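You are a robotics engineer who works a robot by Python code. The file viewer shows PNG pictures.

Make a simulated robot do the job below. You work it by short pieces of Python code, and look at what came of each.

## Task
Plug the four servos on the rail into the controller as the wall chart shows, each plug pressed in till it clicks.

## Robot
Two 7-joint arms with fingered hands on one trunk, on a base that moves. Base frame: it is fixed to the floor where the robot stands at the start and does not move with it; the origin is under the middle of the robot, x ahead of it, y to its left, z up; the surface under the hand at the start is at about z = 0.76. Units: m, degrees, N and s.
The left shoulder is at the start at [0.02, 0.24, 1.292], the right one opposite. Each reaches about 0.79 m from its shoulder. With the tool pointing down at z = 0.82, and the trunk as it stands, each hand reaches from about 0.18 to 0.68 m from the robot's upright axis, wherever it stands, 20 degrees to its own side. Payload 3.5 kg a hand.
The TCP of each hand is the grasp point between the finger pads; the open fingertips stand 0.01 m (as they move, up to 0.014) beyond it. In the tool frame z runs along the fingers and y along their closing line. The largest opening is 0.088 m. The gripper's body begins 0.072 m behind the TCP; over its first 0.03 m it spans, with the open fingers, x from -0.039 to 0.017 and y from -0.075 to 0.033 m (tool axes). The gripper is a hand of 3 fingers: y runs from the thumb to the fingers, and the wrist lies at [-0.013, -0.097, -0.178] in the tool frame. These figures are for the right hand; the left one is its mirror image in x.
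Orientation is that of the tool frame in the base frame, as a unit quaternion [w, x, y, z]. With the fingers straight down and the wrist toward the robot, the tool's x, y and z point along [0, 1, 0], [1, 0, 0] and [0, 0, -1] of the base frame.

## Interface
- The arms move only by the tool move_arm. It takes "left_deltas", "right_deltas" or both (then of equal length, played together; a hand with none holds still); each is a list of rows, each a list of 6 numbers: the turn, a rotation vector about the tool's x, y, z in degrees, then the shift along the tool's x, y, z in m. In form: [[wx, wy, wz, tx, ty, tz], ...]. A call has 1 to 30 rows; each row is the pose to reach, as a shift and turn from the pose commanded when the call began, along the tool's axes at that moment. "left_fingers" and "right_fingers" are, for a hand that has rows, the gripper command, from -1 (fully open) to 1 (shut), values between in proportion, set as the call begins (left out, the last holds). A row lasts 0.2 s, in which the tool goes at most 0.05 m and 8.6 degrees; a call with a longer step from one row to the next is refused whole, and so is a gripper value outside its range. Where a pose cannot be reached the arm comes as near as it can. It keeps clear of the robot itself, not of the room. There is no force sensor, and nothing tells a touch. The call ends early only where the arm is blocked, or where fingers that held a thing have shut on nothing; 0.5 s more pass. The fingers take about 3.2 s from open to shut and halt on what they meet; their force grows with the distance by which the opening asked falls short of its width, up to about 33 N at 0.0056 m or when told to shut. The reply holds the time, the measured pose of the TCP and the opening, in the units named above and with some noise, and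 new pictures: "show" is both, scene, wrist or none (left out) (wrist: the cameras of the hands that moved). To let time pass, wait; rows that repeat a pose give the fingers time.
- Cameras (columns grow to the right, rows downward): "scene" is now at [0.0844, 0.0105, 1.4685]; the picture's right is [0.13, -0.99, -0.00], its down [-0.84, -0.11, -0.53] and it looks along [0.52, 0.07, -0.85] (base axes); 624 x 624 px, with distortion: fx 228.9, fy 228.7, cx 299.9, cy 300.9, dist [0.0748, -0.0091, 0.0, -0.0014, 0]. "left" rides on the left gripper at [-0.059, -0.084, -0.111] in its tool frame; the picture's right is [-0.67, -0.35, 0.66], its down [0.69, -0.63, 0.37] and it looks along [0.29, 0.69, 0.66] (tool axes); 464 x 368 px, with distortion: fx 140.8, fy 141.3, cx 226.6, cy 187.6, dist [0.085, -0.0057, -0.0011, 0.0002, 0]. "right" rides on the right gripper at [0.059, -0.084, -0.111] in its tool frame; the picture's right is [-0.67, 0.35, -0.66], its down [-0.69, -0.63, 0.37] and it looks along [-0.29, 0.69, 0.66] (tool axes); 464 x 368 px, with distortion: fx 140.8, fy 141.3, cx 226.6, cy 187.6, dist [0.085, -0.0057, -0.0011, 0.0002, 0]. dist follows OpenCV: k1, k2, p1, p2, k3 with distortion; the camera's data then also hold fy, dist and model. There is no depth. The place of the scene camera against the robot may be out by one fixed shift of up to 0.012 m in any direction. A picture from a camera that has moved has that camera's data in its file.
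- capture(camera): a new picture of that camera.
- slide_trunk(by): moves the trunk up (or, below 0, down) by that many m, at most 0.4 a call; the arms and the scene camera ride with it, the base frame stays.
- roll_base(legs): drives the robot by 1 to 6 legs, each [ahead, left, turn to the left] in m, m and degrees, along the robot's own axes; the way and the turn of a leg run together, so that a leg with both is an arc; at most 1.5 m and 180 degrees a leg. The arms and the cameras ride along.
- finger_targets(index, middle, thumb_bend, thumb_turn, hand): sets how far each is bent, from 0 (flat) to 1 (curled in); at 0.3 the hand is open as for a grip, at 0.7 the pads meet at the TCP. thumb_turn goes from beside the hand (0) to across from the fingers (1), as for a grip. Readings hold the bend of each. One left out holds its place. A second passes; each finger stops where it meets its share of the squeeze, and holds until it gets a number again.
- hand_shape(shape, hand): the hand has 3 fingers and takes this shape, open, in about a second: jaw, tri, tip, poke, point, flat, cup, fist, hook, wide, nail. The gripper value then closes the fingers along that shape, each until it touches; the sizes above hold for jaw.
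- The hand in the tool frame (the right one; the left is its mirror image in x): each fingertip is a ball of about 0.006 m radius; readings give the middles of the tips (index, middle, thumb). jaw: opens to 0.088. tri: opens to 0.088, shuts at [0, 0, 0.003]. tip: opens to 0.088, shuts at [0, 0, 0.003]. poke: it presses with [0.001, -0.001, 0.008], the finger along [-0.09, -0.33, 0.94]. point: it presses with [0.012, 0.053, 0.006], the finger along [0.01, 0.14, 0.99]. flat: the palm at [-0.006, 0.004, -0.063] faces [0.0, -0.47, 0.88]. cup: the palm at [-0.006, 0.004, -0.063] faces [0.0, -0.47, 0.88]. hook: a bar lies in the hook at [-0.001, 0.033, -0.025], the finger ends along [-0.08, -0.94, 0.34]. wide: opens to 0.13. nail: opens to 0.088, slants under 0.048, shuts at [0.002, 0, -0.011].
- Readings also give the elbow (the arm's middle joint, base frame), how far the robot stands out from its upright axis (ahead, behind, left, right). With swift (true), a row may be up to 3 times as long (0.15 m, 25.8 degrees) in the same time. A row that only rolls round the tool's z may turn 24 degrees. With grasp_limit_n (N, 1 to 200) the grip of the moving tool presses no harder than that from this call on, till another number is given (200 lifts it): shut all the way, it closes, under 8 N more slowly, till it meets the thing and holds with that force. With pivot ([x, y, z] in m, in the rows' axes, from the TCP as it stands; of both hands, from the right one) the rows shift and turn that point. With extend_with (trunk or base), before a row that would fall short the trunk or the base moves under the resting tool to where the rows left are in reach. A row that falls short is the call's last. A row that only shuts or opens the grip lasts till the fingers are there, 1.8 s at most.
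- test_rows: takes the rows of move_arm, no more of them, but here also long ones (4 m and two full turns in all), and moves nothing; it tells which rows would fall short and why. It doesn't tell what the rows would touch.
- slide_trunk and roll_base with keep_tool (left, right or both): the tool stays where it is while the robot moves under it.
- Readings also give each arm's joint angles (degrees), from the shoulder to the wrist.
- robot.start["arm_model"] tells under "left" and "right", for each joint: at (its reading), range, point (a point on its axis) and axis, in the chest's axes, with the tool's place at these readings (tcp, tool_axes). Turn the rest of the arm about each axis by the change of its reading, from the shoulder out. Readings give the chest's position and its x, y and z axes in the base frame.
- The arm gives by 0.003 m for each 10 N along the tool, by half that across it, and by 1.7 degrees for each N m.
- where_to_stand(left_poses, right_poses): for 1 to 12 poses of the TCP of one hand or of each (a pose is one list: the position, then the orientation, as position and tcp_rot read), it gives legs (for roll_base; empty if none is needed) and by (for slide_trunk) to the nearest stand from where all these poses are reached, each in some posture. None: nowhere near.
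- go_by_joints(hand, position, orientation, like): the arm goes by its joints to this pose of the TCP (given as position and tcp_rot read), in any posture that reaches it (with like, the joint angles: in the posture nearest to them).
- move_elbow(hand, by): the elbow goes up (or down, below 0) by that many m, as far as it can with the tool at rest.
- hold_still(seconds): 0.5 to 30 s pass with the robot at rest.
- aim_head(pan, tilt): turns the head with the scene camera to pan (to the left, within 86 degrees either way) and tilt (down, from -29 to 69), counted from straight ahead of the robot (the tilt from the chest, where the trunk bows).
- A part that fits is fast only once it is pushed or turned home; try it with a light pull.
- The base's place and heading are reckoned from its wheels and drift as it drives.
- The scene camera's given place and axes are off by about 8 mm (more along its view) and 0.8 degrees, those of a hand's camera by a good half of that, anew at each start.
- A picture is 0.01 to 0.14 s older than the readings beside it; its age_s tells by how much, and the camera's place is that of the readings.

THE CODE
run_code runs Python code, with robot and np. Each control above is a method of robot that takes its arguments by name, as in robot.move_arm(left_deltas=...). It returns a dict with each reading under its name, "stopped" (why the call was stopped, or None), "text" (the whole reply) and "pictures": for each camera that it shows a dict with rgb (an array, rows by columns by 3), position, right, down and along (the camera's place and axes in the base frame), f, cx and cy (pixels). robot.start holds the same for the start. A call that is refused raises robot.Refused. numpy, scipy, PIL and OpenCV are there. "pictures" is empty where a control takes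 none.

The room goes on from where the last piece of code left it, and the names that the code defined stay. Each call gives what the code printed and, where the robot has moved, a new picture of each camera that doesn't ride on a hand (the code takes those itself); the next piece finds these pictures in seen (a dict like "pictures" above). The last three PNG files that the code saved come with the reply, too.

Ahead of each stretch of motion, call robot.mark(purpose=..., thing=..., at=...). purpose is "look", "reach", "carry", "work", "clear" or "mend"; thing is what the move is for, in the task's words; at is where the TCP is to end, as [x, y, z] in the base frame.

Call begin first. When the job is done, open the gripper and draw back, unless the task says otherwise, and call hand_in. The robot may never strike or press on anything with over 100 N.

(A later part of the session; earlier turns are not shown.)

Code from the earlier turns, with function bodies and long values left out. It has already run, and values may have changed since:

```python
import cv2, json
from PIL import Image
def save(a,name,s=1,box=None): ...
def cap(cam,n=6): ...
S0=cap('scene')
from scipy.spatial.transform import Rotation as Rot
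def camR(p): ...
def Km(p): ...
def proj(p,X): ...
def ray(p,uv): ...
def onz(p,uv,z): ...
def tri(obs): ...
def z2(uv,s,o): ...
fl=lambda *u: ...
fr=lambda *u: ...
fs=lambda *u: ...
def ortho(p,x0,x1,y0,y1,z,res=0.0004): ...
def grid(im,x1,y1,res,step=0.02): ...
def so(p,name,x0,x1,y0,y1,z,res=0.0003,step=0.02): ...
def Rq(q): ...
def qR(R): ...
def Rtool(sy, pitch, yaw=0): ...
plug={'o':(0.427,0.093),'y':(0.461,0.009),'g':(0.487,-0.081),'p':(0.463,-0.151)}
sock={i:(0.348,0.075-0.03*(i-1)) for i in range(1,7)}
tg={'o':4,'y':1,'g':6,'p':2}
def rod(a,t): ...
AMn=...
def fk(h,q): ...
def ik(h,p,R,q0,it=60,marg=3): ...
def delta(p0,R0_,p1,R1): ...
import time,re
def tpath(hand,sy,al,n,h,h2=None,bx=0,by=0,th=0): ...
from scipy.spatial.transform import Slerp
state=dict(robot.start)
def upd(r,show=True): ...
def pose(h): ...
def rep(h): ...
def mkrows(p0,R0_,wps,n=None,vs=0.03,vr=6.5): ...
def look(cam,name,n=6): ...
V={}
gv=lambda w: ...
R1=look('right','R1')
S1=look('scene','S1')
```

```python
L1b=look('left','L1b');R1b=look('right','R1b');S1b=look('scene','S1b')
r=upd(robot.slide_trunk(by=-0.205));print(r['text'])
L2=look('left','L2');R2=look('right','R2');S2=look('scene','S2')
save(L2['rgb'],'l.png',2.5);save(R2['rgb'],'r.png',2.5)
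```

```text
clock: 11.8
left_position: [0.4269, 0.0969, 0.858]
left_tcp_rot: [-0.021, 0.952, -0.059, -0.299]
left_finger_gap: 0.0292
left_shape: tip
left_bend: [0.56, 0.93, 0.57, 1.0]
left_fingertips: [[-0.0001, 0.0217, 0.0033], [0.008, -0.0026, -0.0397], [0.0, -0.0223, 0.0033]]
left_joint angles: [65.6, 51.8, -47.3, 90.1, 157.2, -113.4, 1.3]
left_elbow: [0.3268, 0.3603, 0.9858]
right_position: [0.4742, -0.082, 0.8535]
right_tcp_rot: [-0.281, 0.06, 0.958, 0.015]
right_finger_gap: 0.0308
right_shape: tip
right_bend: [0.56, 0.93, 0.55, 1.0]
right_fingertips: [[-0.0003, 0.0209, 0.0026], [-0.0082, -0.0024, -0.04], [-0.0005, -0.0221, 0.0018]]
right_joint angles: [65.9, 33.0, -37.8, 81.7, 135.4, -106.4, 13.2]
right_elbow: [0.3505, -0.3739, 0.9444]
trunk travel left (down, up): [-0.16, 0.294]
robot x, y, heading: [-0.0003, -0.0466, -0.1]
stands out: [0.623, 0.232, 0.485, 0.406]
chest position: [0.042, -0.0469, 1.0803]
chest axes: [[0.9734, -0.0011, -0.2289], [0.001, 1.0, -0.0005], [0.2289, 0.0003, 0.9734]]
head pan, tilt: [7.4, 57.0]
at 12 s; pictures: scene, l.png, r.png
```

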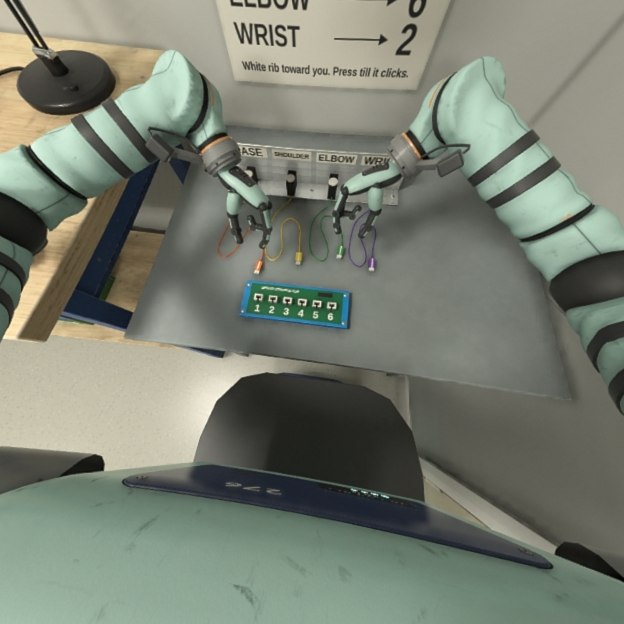

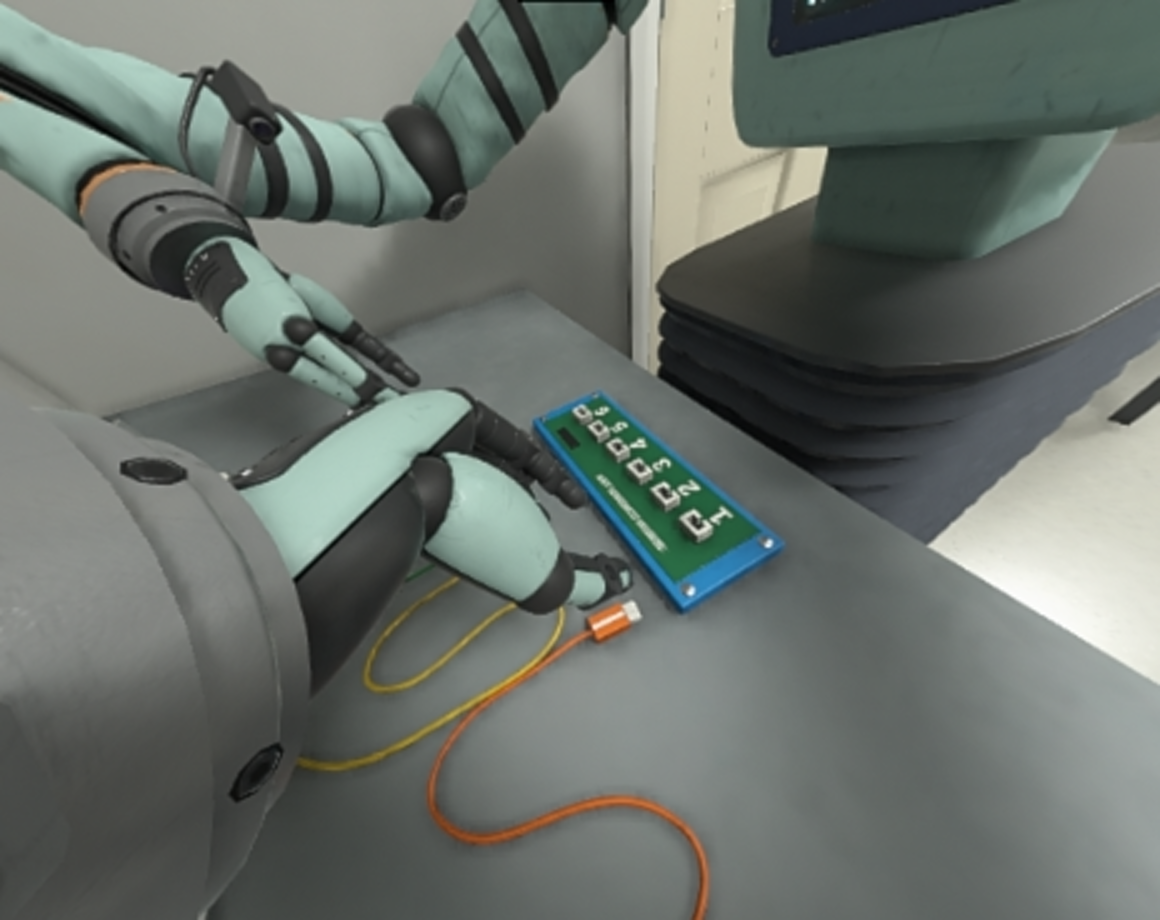

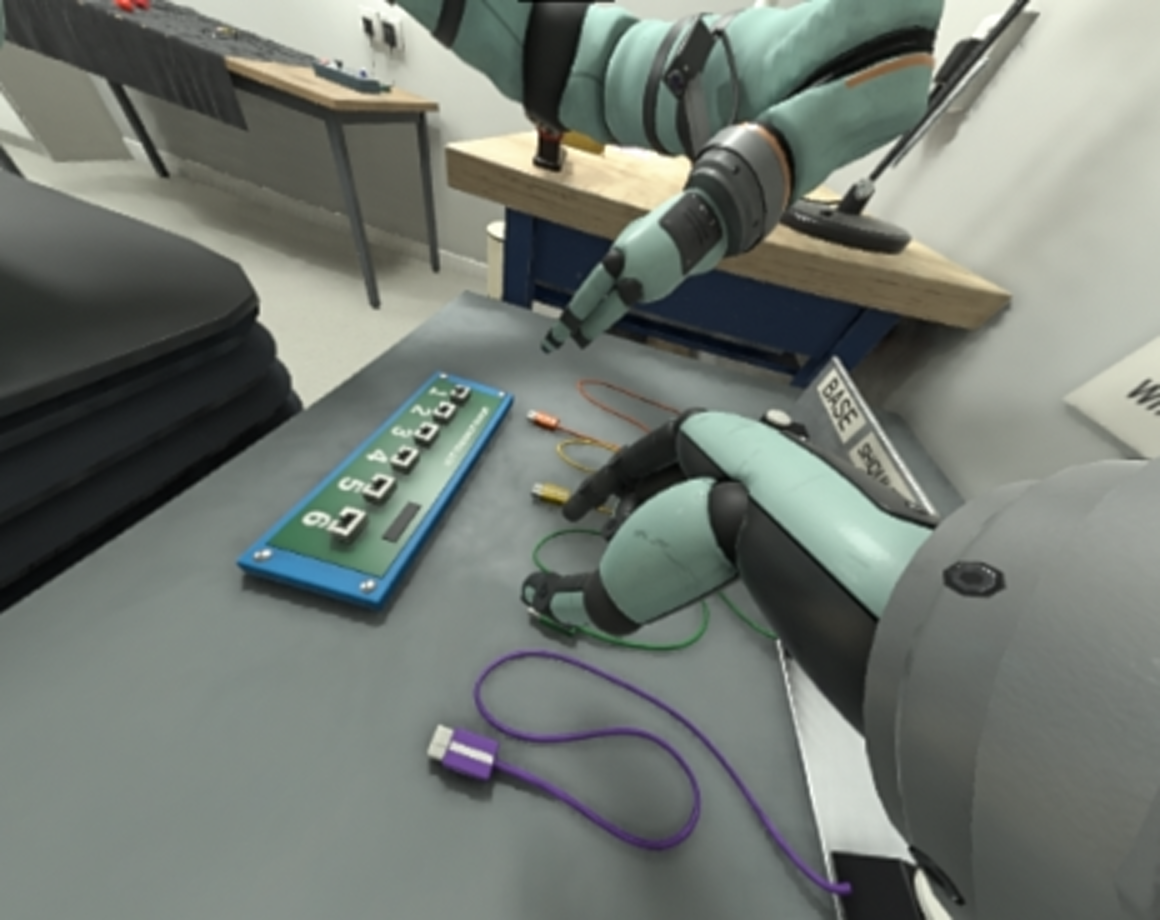

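```python
def chest(h,bx=0,by=-0.047):
    f=h/0.205
    return np.array([-0.0185+0.0605*f+bx,by,1.2916-0.2113*f]),Rot.from_euler('y',1.4+11.8*f,degrees=True).as_matrix()
def simpath(h,q0,seq,n=30,kl=0.0):
    # seq: list of (p,R,cp,cR)
    q=np.array(q0,float);out=[];rg=AMn[h]['rg']
    for a,b in zip(seq[:-1],seq[1:]):
        s1=Slerp([0,1],Rot.from_matrix([a[1],b[1]]));s2=Slerp([0,1],Rot.from_matrix([a[3],b[3]]))
        for t in np.linspace(0,1,n+1)[1:]:
            p=(1-t)*np.array(a[0])+t*np.array(b[0]);cp=(1-t)*a[2]+t*b[2];R=s1(t).as_matrix();cR=s2(t).as_matrix()
            if kl:
                u=(q-rg.mean(1))/(0.5*(rg[:,1]-rg[:,0]));q=q-kl*u**3
            q,e,P=ik(h,cR.T@(p-cp),cR.T@R,q)
            out.append((q.copy(),e,P@cR.T+cp))
    return out
for kl in (0,1,3):
  for h,pa,Ra,pb in(('left',[0.427,0.1,1.06],Rtool(-1,-35,-7),[0.427,0.096,0.857]),('right',[0.475,-0.081,1.055],Rtool(1,-33,-7),[0.475,-0.082,0.852])):
    s0=robot.start
    o=simpath(h,AMn[h]['at'],[(s0[h+'_position'],Rq(s0[h+'_tcp_rot']),*chest(0,by=0)),(pa,Ra,*chest(0,by=0))],kl=kl);print(kl,h,o[-1][0].round(0),o[-1][2][3])
    q0={'left':[52.6, 27.0, -24.2, 66.0, 158.9, -152.9, 22.0],'right':[57.6, 8.5, -9.3, 54.3, 122.3, -136.9, 14.8]}[h]
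    o=simpath(h,q0,[(pa,Ra,*chest(0)),(pb,Ra,*chest(0.205))],kl=kl);print(kl,h,o[-1][0].round(0),o[-1][2][3])
ims=[ortho(p,0.15,0.45,0.3,0.6,0.90,0.0008) for p in (S1,R1,R2)]
Image.fromarray(np.hstack([grid(i,.45,.6,.0008,.05) for i in ims])).save('a.png')
save(R2['rgb'],'r.png',8,(160,0,300,110))
```

```text
0 left [  52.   17.  -17.   64.  156. -161.   31.] [0.2869 0.2784 1.1352]
0 left [  54.   35.  -21.   89.  160. -147.   30.] [0.3133 0.3123 0.9034]
0 right [  55.    7.    3.   56.  128. -156.   25.] [ 0.292  -0.2325  1.1381]
0 right [  58.   16.  -13.   80.  131. -137.   30.] [ 0.3313 -0.3098  0.8868]
1 left [  53.   19.  -19.   65.  153. -156.   27.] [0.2881 0.2835 1.1384]
1 left [  56.   40.  -27.   89.  157. -136.   20.] [0.3171 0.3292 0.9216]
1 right [  55.   10.   -3.   56.  128. -148.   20.] [ 0.2937 -0.2458  1.141 ]
1 right [  59.   19.  -18.   80.  131. -130.   26.] [ 0.3357 -0.3247  0.8948]
3 left [  54.   23.  -27.   65.  151. -144.   17.] [0.2923 0.2996 1.1508]
3 left [  60.   45.  -36.   89.  156. -124.   10.] [0.3225 0.3471 0.9484]
3 right [  56.   16.  -13.   56.  130. -137.   14.] [ 0.2971 -0.2662  1.1491]
3 right [  61.   24.  -25.   80.  132. -121.   21.] [ 0.342  -0.3441  0.909 ]
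at 12 s; pictures: a.png, r.png
```

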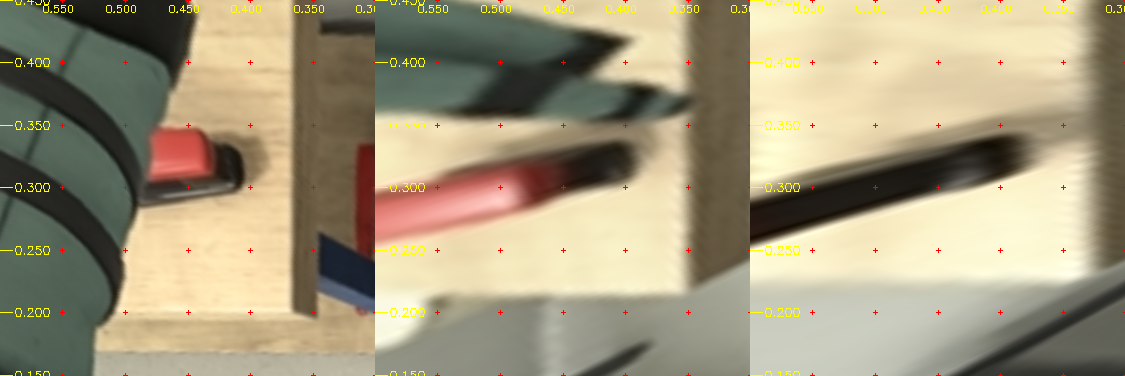

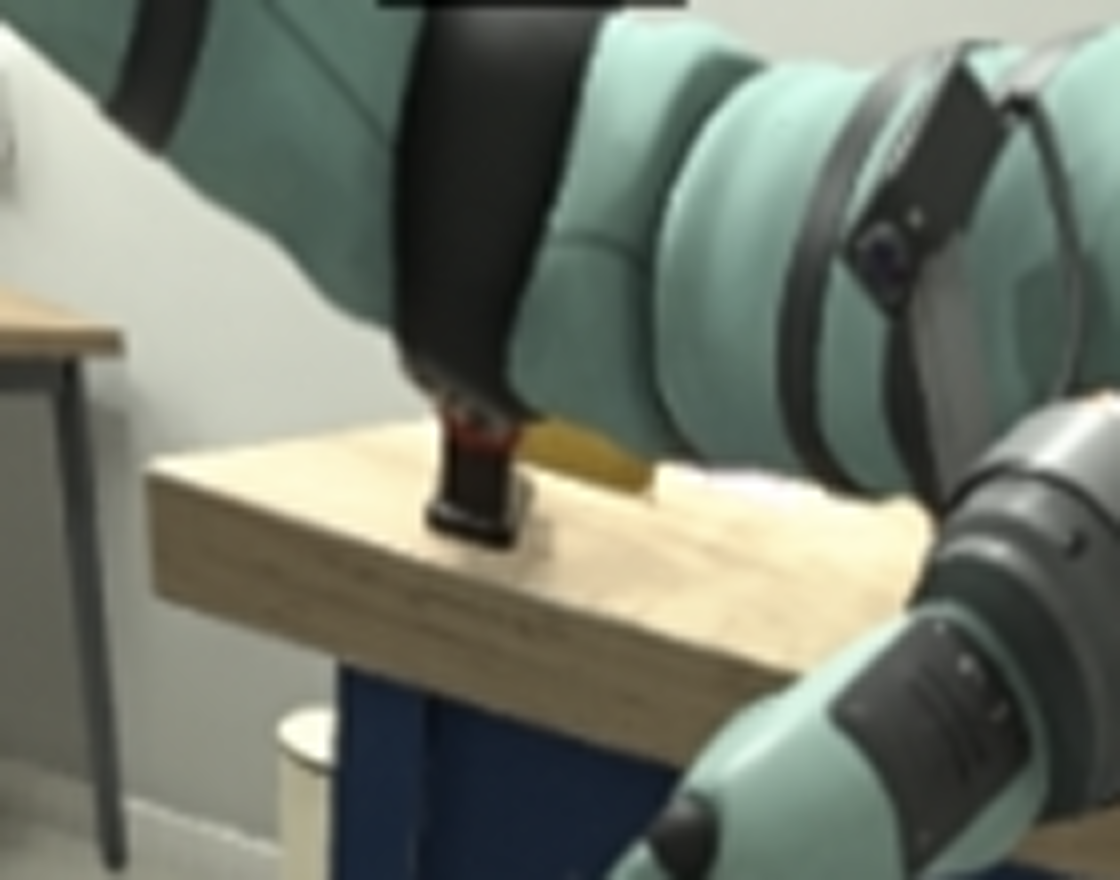

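```python
def boxd(P,lo,hi): return np.linalg.norm(np.maximum(0,np.maximum(np.array(lo)-P,P-np.array(hi))),axis=-1)
def clear(h,P):
    S=np.vstack([np.linspace(P[1],P[3],8),np.linspace(P[3],P[5],8)])
    tb=boxd(S,[.225,-.5,.7],[.87,.34,.76]).min()
    if h=='left': return min(boxd(S,[.2,.355,.85],[.87,1.5,.897]).min(),boxd(S,[.28,.405,.89],[.34,.6,.95]).min()),tb
    return (S[:,1]+0.5).min(),tb
yawp={'o':-7,'y':-1,'g':-8,'p':-2}
for hh in (0.10,0.125,0.15,0.205):
 for hand,sy,names in(('right',1,'gp'),('left',-1,'oy')):
  for n in names:
    al=32;C=chest(hh);res=[]
    for kl in (1,3,8):
        p0,Ra=pose(hand)
        seq=[(p0,Ra,*chest(0.205)),(p0+[0,0,0.205-hh],Ra,*C),([*plug[n],0.77],Rtool(sy,-al,yawp[n]),*C),([*plug[n],0.80],Rtool(sy,-al,yawp[n]),*C),([*sock[tg[n]],0.82],Rtool(sy,90-al),*C),([*sock[tg[n]],0.79],Rtool(sy,90-al),*C)]
        o=simpath(hand,state[hand+'_joint angles'],seq,n=15,kl=kl)[14:]
        cl=np.array([clear(hand,x[2]) for x in o]);res.append(f"side {cl[:,0].min():.3f}@{cl[:,0].argmin()} tab {cl[:,1].min():.3f} e {max(x[1] for x in o):.3f} j4 {o[15][0][3]:.0f}-{max(x[0][3] for x in o):.0f}")
    print(hh,n,res)
```

```text
0.1 g ['side 0.093@44 tab 0.137 e 0.000 j4 20-125', 'side 0.099@44 tab 0.137 e 0.000 j4 20-125', 'side 0.101@59 tab 0.137 e 0.000 j4 20-125']
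0.1 p ['side 0.118@35 tab 0.137 e 0.000 j4 40-115', 'side 0.121@35 tab 0.137 e 0.000 j4 40-115', 'side 0.127@35 tab 0.137 e 0.000 j4 40-115']
0.1 o ['side 0.066@38 tab 0.137 e 0.000 j4 53-126', 'side 0.064@38 tab 0.137 e 0.000 j4 53-126', 'side 0.062@38 tab 0.137 e 0.000 j4 53-126']
0.1 y ['side 0.073@39 tab 0.137 e 0.000 j4 33-129', 'side 0.066@38 tab 0.137 e 0.000 j4 33-129', 'side 0.058@37 tab 0.137 e 0.000 j4 33-129']
0.125 g ['side 0.084@47 tab 0.137 e 0.000 j4 41-131', 'side 0.085@50 tab 0.137 e 0.000 j4 41-131', 'side 0.084@57 tab 0.137 e 0.000 j4 41-131']
0.125 p ['side 0.109@34 tab 0.134 e 0.000 j4 52-120', 'side 0.109@34 tab 0.134 e 0.000 j4 53-120', 'side 0.110@35 tab 0.134 e 0.000 j4 53-120']
0.125 o ['side 0.042@39 tab 0.137 e 0.000 j4 62-132', 'side 0.043@39 tab 0.137 e 0.000 j4 63-132', 'side 0.043@39 tab 0.137 e 0.000 j4 62-132']
0.125 y ['side 0.055@40 tab 0.137 e 0.000 j4 48-135', 'side 0.048@38 tab 0.137 e 0.000 j4 48-135', 'side 0.039@38 tab 0.137 e 0.000 j4 48-135']
0.15 g ['side 0.074@58 tab 0.128 e 0.000 j4 53-136', 'side 0.073@57 tab 0.129 e 0.000 j4 53-136', 'side 0.071@55 tab 0.130 e 0.000 j4 53-136']
0.15 p ['side 0.101@34 tab 0.105 e 0.000 j4 62-125', 'side 0.098@34 tab 0.105 e 0.000 j4 62-125', 'side 0.096@34 tab 0.104 e 0.000 j4 62-125']
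0.15 o ['side 0.019@39 tab 0.137 e 0.000 j4 70-137', 'side 0.023@39 tab 0.137 e 0.000 j4 70-137', 'side 0.022@40 tab 0.137 e 0.000 j4 70-137']
0.15 y ['side 0.034@39 tab 0.137 e 0.000 j4 58-141', 'side 0.031@39 tab 0.137 e 0.000 j4 58-141', 'side 0.027@38 tab 0.137 e 0.000 j4 58-141']
0.205 g ['side 0.078@41 tab 0.079 e 0.018 j4 70-141', 'side 0.072@41 tab 0.087 e 0.018 j4 70-141', 'side 0.065@41 tab 0.098 e 0.018 j4 70-141']
0.205 p ['side 0.082@33 tab 0.050 e 0.000 j4 77-134', 'side 0.077@33 tab 0.054 e 0.000 j4 77-134', 'side 0.072@33 tab 0.053 e 0.000 j4 77-134']
0.205 o ['side 0.000@39 tab 0.074 e 0.122 j4 84-141', 'side 0.003@39 tab 0.074 e 0.122 j4 84-141', 'side 0.013@36 tab 0.074 e 0.122 j4 84-141']
0.205 y ['side 0.004@39 tab 0.083 e 0.045 j4 74-141', 'side 0.006@39 tab 0.083 e 0.045 j4 74-141', 'side 0.008@39 tab 0.083 e 0.045 j4 74-141']
at 12 s; pictures: none, as the robot has not moved
```

```python
def job(hand,n,hh,bx,by,al,kl=3):
    sy=1 if hand=='right' else -1;C=chest(hh,bx,by);p0,Ra=pose(hand)
    seq=[(p0,Ra,*chest(0.205)),(p0,Ra,*C),([*plug[n],0.77],Rtool(sy,-al,yawp[n]),*C),([*plug[n],0.82],Rtool(sy,-al+5,yawp[n]),*C),([*sock[tg[n]],0.83],Rtool(sy,90-al),*C),([*sock[tg[n]],0.79],Rtool(sy,90-al),*C)]
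    o=simpath(hand,state[hand+'_joint angles'],seq,n=15,kl=kl)[14:]
    cl=np.array([clear(hand,x[2]) for x in o]);i=cl[:,0].argmin()
    return f"{hand[0]}{n}: {cl[i,0]:.3f}@{i} e{max(x[1] for x in o):.3f} j4 {o[15][0][3]:.0f}",o
for by in (-0.01,-0.047,-0.09):
  for bx in (0,0.02):
    for hh in (0.05,0.075,0.10):
      print(by,bx,hh,[job(h,n,hh,bx,by,30)[0] for h,n in(('left','o'),('left','y'),('right','g'),('right','p'))])
for x in job('left','o',0.075,0,-0.047,30)[1][::4]: print(x[0].round(0),x[2][3],clear('left',x[2]))
```

```text
-0.01 0 0.05 ['lo: 0.098@38 e0.000 j4 19', 'ly: 0.170@60 e0.024 j4 28', 'rg: 0.221@60 e0.027 j4 29', 'rp: 0.232@0 e0.029 j4 25']
-0.01 0 0.075 ['lo: 0.075@38 e0.000 j4 43', 'ly: 0.080@39 e0.012 j4 21', 'rg: 0.126@42 e0.009 j4 18', 'rp: 0.142@34 e0.000 j4 27']
-0.01 0 0.1 ['lo: 0.052@39 e0.000 j4 55', 'ly: 0.059@39 e0.000 j4 33', 'rg: 0.115@43 e0.000 j4 34', 'rp: 0.126@34 e0.000 j4 45']
-0.01 0.02 0.05 ['lo: 0.093@38 e0.000 j4 39', 'ly: 0.087@37 e0.014 j4 25', 'rg: 0.169@60 e0.013 j4 24', 'rp: 0.145@34 e0.000 j4 21']
-0.01 0.02 0.075 ['lo: 0.070@38 e0.000 j4 53', 'ly: 0.074@39 e0.000 j4 29', 'rg: 0.120@41 e0.000 j4 31', 'rp: 0.129@34 e0.000 j4 43']
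-0.01 0.02 0.1 ['lo: 0.046@39 e0.000 j4 63', 'ly: 0.056@39 e0.000 j4 46', 'rg: 0.108@42 e0.000 j4 47', 'rp: 0.115@33 e0.000 j4 55']
-0.047 0 0.05 ['lo: 0.110@37 e0.000 j4 23', 'ly: 0.181@60 e0.023 j4 27', 'rg: 0.187@60 e0.029 j4 26', 'rp: 0.213@39 e0.020 j4 26']
-0.047 0 0.075 ['lo: 0.088@37 e0.000 j4 44', 'ly: 0.090@37 e0.002 j4 11', 'rg: 0.158@60 e0.017 j4 25', 'rp: 0.126@34 e0.000 j4 26']
-0.047 0 0.1 ['lo: 0.067@38 e0.000 j4 56', 'ly: 0.070@38 e0.000 j4 39', 'rg: 0.093@44 e0.000 j4 29', 'rp: 0.112@34 e0.000 j4 45']
-0.047 0.02 0.05 ['lo: 0.106@37 e0.000 j4 41', 'ly: 0.109@39 e0.007 j4 18', 'rg: 0.182@60 e0.024 j4 26', 'rp: 0.129@34 e0.000 j4 19']
-0.047 0.02 0.075 ['lo: 0.084@38 e0.000 j4 54', 'ly: 0.086@37 e0.000 j4 36', 'rg: 0.099@43 e0.000 j4 25', 'rp: 0.114@34 e0.000 j4 42']
-0.047 0.02 0.1 ['lo: 0.063@38 e0.000 j4 64', 'ly: 0.067@38 e0.000 j4 50', 'rg: 0.086@44 e0.000 j4 44', 'rp: 0.100@33 e0.000 j4 55']
-0.09 0 0.05 ['lo: 0.128@36 e0.000 j4 22', 'ly: 0.183@57 e0.022 j4 26', 'rg: 0.162@60 e0.034 j4 28', 'rp: 0.170@40 e0.026 j4 28']
-0.09 0 0.075 ['lo: 0.108@37 e0.000 j4 44', 'ly: 0.105@37 e0.000 j4 21', 'rg: 0.154@60 e0.022 j4 27', 'rp: 0.112@34 e0.000 j4 19']
-0.09 0 0.1 ['lo: 0.087@37 e0.000 j4 56', 'ly: 0.085@37 e0.000 j4 42', 'rg: 0.071@46 e0.001 j4 11', 'rp: 0.098@34 e0.000 j4 42']
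-0.09 0.02 0.05 ['lo: 0.124@36 e0.000 j4 40', 'ly: 0.123@37 e0.002 j4 11', 'rg: 0.157@60 e0.025 j4 28', 'rp: 0.108@34 e0.002 j4 11']
-0.09 0.02 0.075 ['lo: 0.104@37 e0.000 j4 54', 'ly: 0.101@37 e0.000 j4 40', 'rg: 0.072@44 e0.003 j4 11', 'rp: 0.099@34 e0.000 j4 39']
-0.09 0.02 0.1 ['lo: 0.085@37 e0.000 j4 64', 'ly: 0.083@37 e0.000 j4 53', 'rg: 0.064@46 e0.000 j4 38', 'rp: 0.086@33 e0.000 j4 52']
[  55.   33.  -51.   59.  145. -115.  -20.] [0.2971 0.2965 1.0644] (np.float64(0.15771290294402854), np.float64(0.23702381236504355))
[  53.   31.  -50.   56.  141. -113.  -24.] [0.2931 0.2882 1.0533] (np.float64(0.15590960633150175), np.float64(0.21601116074034898))
[  52.   29.  -49.   52.  137. -111.  -29.] [0.2896 0.2785 1.0432] (np.float64(0.15711514001546478), np.float64(0.19486353629108333))
[  51.   26.  -48.   48.  133. -110.  -34.] [0.2867 0.2671 1.0344] (np.float64(0.15712264402435686), np.float64(0.17364478207065281))
[  50.   25.  -46.   46.  130. -108.  -37.] [0.2841 0.2609 1.0287] (np.float64(0.15542175680232329), np.float64(0.1615415886778796))
[  49.   27.  -45.   52.  129. -108.  -34.] [0.2793 0.2747 1.0286] (np.float64(0.15100355508609), np.float64(0.17713864637219445))
[  48.   29.  -44.   58.  129. -108.  -31.] [0.2755 0.2864 1.0298] (np.float64(0.14305130270969246), np.float64(0.19265242760881018))
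[  47.   31.  -44.   63.  129. -107.  -29.] [0.2727 0.2966 1.032 ] (np.float64(0.13611576164209943), np.float64(0.20808423757405192))
[ 40.  35. -41.  82. 115. -96. -28.] [0.2426 0.3256 1.0186] (np.float64(0.1113570368533547), np.float64(0.2321117882249455))
[ 27.  36. -38. 106.  86. -80. -29.] [0.183  0.3449 0.987 ] (np.float64(0.09212922646400909), np.float64(0.22973735800317854))
[ 13.  32. -39. 120.  52. -66. -34.] [0.1086 0.3328 0.9505] (np.float64(0.10213937937768987), np.float64(0.20917605160936756))
[ -2.  25. -43. 122.  15. -43. -47.] [0.023  0.3008 0.9294] (np.float64(0.17107316708064077), np.float64(0.1840940122529117))
[ -6.  22. -44. 119.   5. -33. -50.] [0.0022 0.2898 0.9276] (np.float64(0.19052311086503598), np.float64(0.1638454011634131))
[ -6.  22. -45. 116.   3. -31. -49.] [0.0022 0.2892 0.9274] (np.float64(0.19032709577596155), np.float64(0.15330607519250608))
[ -6.  22. -45. 114.   2. -29. -49.] [0.0023 0.2882 0.927 ] (np.float64(0.19035226646406955), np.float64(0.1427867265996728))
[ -6.  22. -45. 112.   0. -26. -49.] [0.0024 0.2868 0.9265] (np.float64(0.19060509606681203), np.float64(0.1322919319444715))
at 12 s; pictures: none, as the robot has not moved
```

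```python
robot.mark(purpose='reach',thing='plug of the elbow servo',at=[0.474,-0.082,0.853])
r=upd(robot.slide_trunk(by=0.09,keep_tool='both'));print(r['text'])
L3=look('left','L3');R3=look('right','R3');S3=look('scene','S3')
for k,q in V.items():
    if q['cam']!='scene': print(k,q['tR'].T@(q['position']-q['tp']),np.degrees(Rot.from_matrix(q['tR'].T@camR(q)).as_rotvec()))
save(R3['rgb'],'r.png',6,(80,135,270,330));save(L3['rgb'],'l.png',9,(200,145,325,270));save(S3['rgb'],'a.png',6,(210,200,410,380))
```

```text
clock: 13.9
left_position: [0.427, 0.0968, 0.8558]
left_tcp_rot: [-0.021, 0.951, -0.059, -0.302]
left_finger_gap: 0.0292
left_shape: tip
left_bend: [0.56, 0.93, 0.57, 1.0]
left_fingertips: [[-0.0001, 0.0217, 0.0033], [0.008, -0.0026, -0.0397], [0.0, -0.0223, 0.0033]]
left_joint angles: [57.0, 38.4, -51.1, 68.1, 148.8, -115.1, -13.4]
left_elbow: [0.301, 0.317, 1.0401]
right_position: [0.4751, -0.0827, 0.8512]
right_tcp_rot: [-0.282, 0.061, 0.957, 0.015]
right_finger_gap: 0.0308
right_shape: tip
right_bend: [0.56, 0.93, 0.55, 1.0]
right_fingertips: [[-0.0003, 0.0209, 0.0026], [-0.0082, -0.0024, -0.04], [-0.0005, -0.0221, 0.0018]]
right_joint angles: [58.5, 21.3, -39.1, 57.0, 127.9, -105.3, -6.9]
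right_elbow: [0.3125, -0.3272, 1.017]
trunk travel left (down, up): [-0.25, 0.204]
robot x, y, heading: [-0.0003, -0.0466, -0.1]
stands out: [0.631, 0.23, 0.44, 0.36]
chest position: [0.0075, -0.0464, 1.173]
chest axes: [[0.9933, -0.0011, -0.1158], [0.0011, 1.0, -0.0004], [0.1158, 0.0003, 0.9933]]
head pan, tilt: [7.4, 57.0]
L0 [-0.0605 -0.0831 -0.113 ] [ -41.6606  -46.8672 -130.6632]
R0 [ 0.0589 -0.0838 -0.1112] [-41.7004  47.0462 130.8421]
L1 [-0.0588 -0.0831 -0.1093] [ -41.4678  -46.8194 -130.9129]
R1 [ 0.0586 -0.085  -0.1104] [-41.3995  47.0146 130.7561]
L1b [-0.0601 -0.0843 -0.1101] [ -41.5549  -46.8886 -130.6686]
R1b [ 0.0578 -0.0852 -0.1122] [-41.4518  46.8672 130.9117]
L2 [-0.0603 -0.0842 -0.1129] [ -41.3613  -46.9615 -130.7584]
R2 [ 0.0597 -0.0856 -0.1114] [-41.5989  46.9689 130.9025]
L3 [-0.0592 -0.0831 -0.111 ] [ -41.5363  -46.8811 -130.7343]
R3 [ 0.0582 -0.0848 -0.111 ] [-41.4353  46.9373 130.7373]
at 14 s; pictures: scene, r.png, l.png, a.png
```

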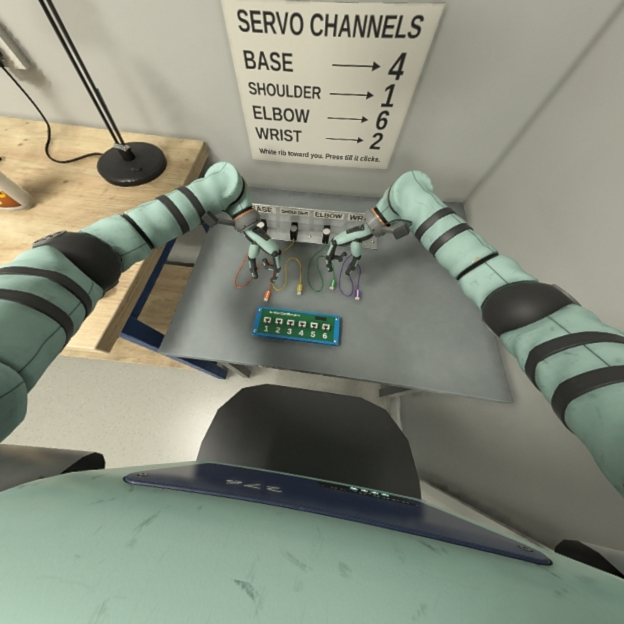

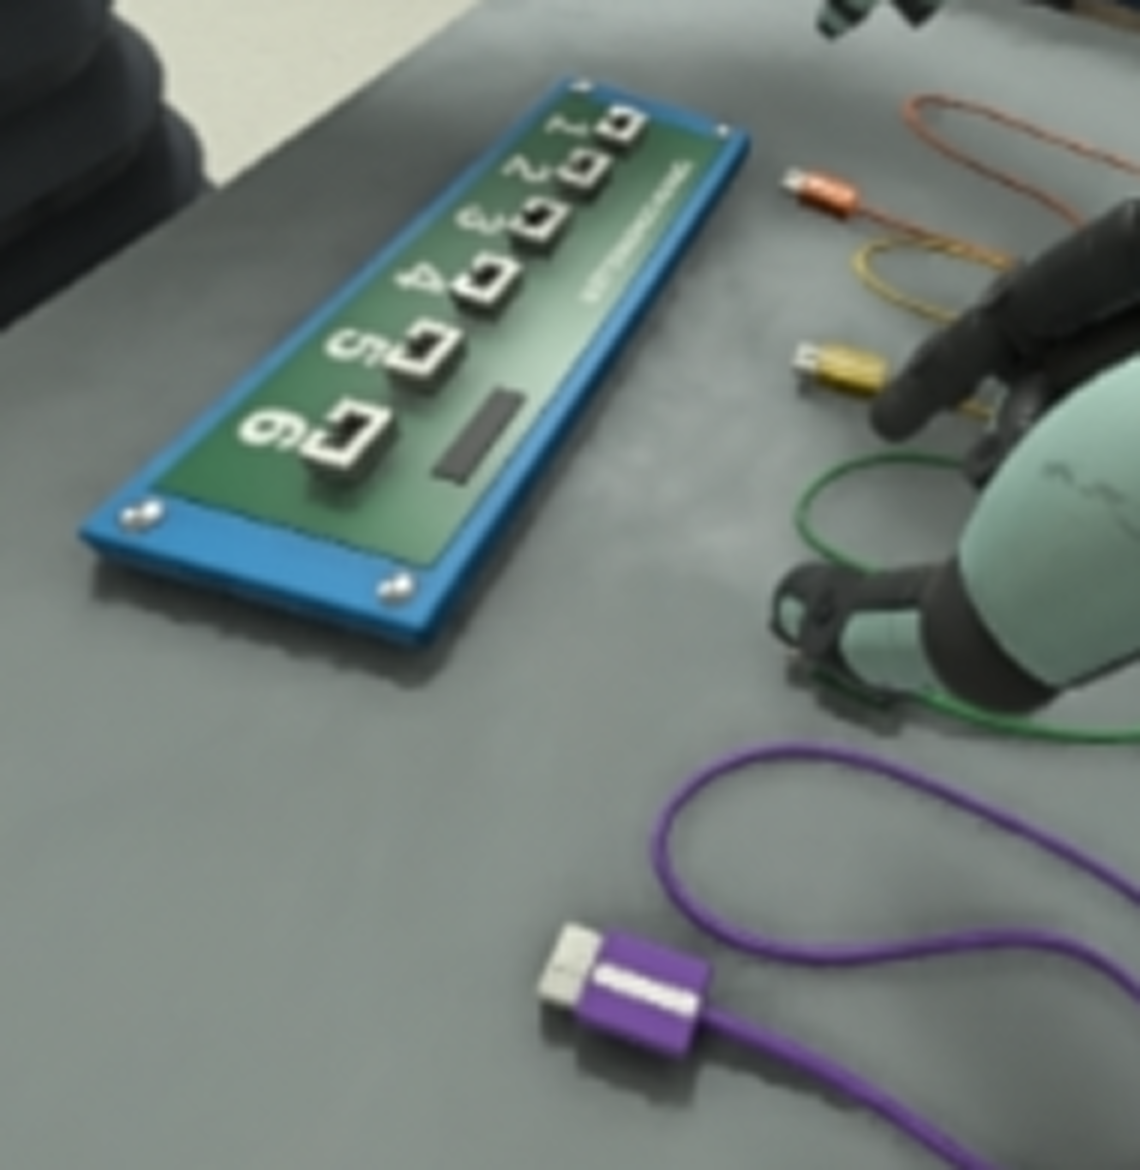

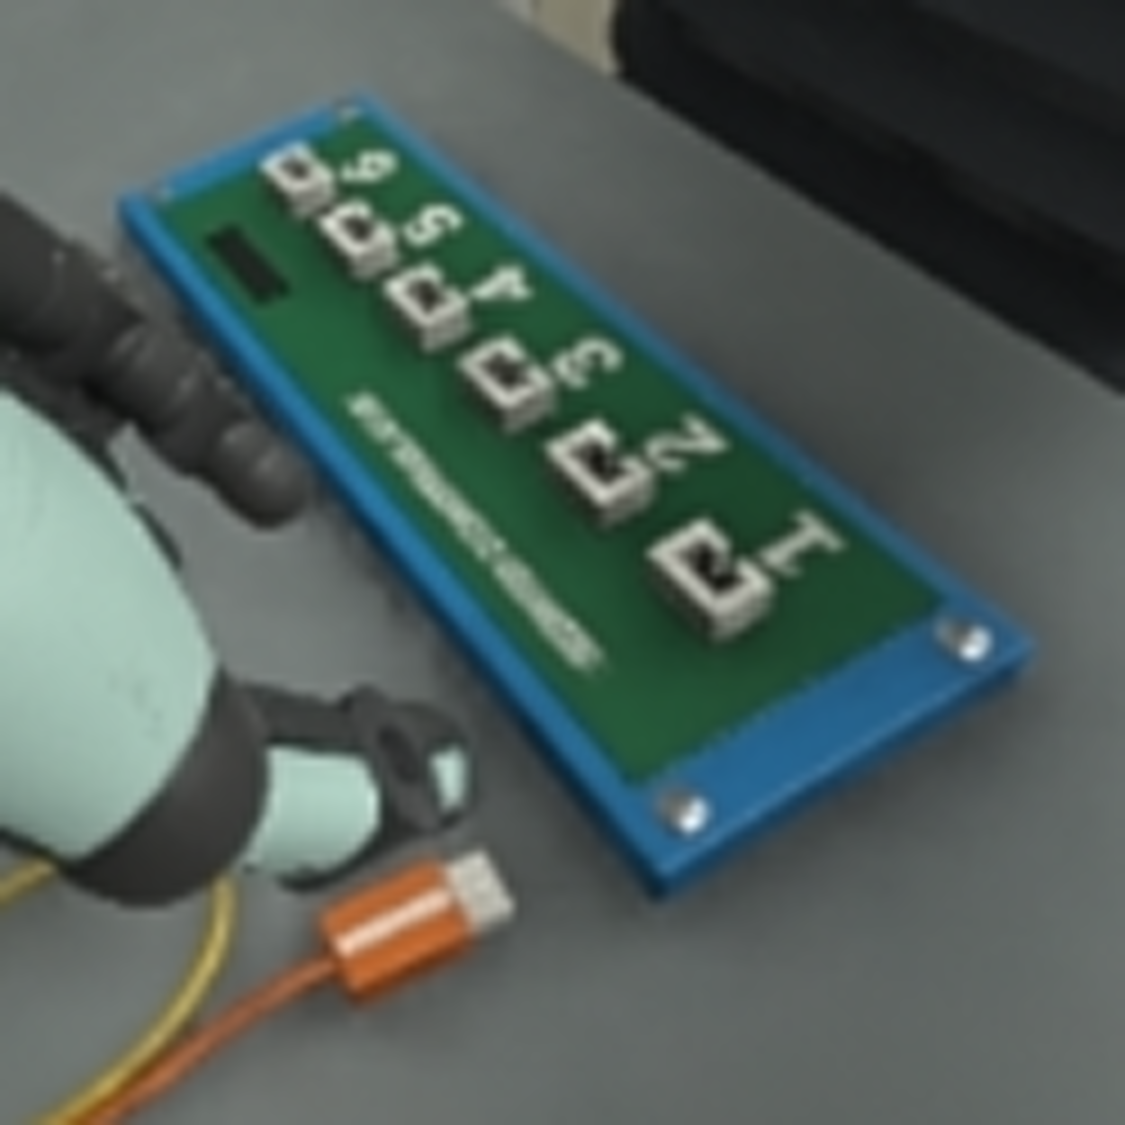

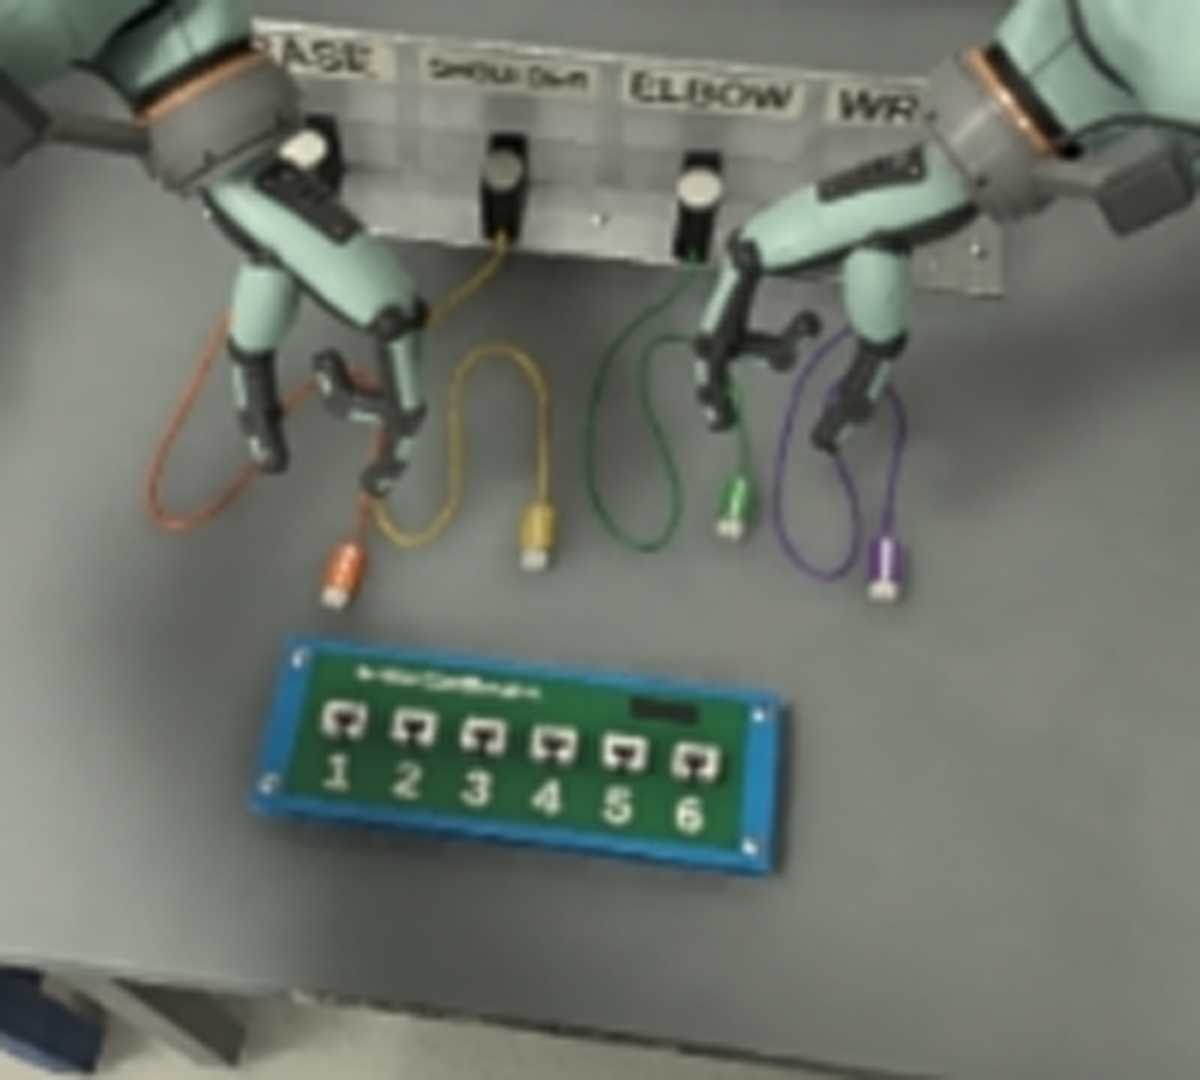

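```python
S0['cam']='scene';S0['name']='S0'
def tile(ims,nc):
    while len(ims)%nc: ims.append(np.zeros_like(ims[0]))
    return np.vstack([np.hstack(ims[i:i+nc]) for i in range(0,len(ims),nc)])
def lab(im,t): im=im.copy();cv2.putText(im,t,(5,im.shape[0]-6),0,0.6,(255,255,255),2);return im
Image.fromarray(tile([lab(grid(ortho(V[k],.29,.40,-.125,.125,0.772,0.0004),.40,.125,.0004),k) for k in('L0','S1','L1','R1','L1b','R1b','L2','R2','S2','S3')],2)).save('a.png')
for k,q in V.items(): print(k,q['position'],q['along'])
```

```text
L0 [0.2724 0.1321 1.1664] [ 0.6944  0.2846 -0.661 ]
R0 [ 0.3766 -0.1304  1.1364] [ 0.6945 -0.2853 -0.6604]
L1 [0.4527 0.1798 1.1864] [-0.2327 -0.6665 -0.7082]
R1 [ 0.4744 -0.1658  1.1805] [-0.0288  0.7084 -0.7052]
S1 [0.087  0.011  1.4679] [ 0.5191  0.0699 -0.8518]
L1b [0.4526 0.1769 1.1872] [-0.233  -0.6683 -0.7065]
R1b [ 0.4756 -0.1698  1.182 ] [-0.0321  0.7039 -0.7096]
S1b [ 0.0871 -0.0375  1.4678] [ 0.519   0.0703 -0.8519]
L2 [0.4524 0.178  0.9855] [-0.232  -0.6682 -0.7069]
R2 [ 0.4735 -0.1675  0.9799] [-0.0297  0.7004 -0.7131]
S2 [ 0.1818 -0.0356  1.2306] [ 0.3346  0.0693 -0.9398]
L3 [0.4529 0.1768 0.981 ] [-0.2343 -0.6679 -0.7064]
R3 [ 0.4757 -0.1675  0.9765] [-0.0327  0.7009 -0.7126]
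S3 [ 0.1301 -0.0356  1.3402] [ 0.4401  0.0693 -0.8953]
at 14 s; pictures: a.png
```

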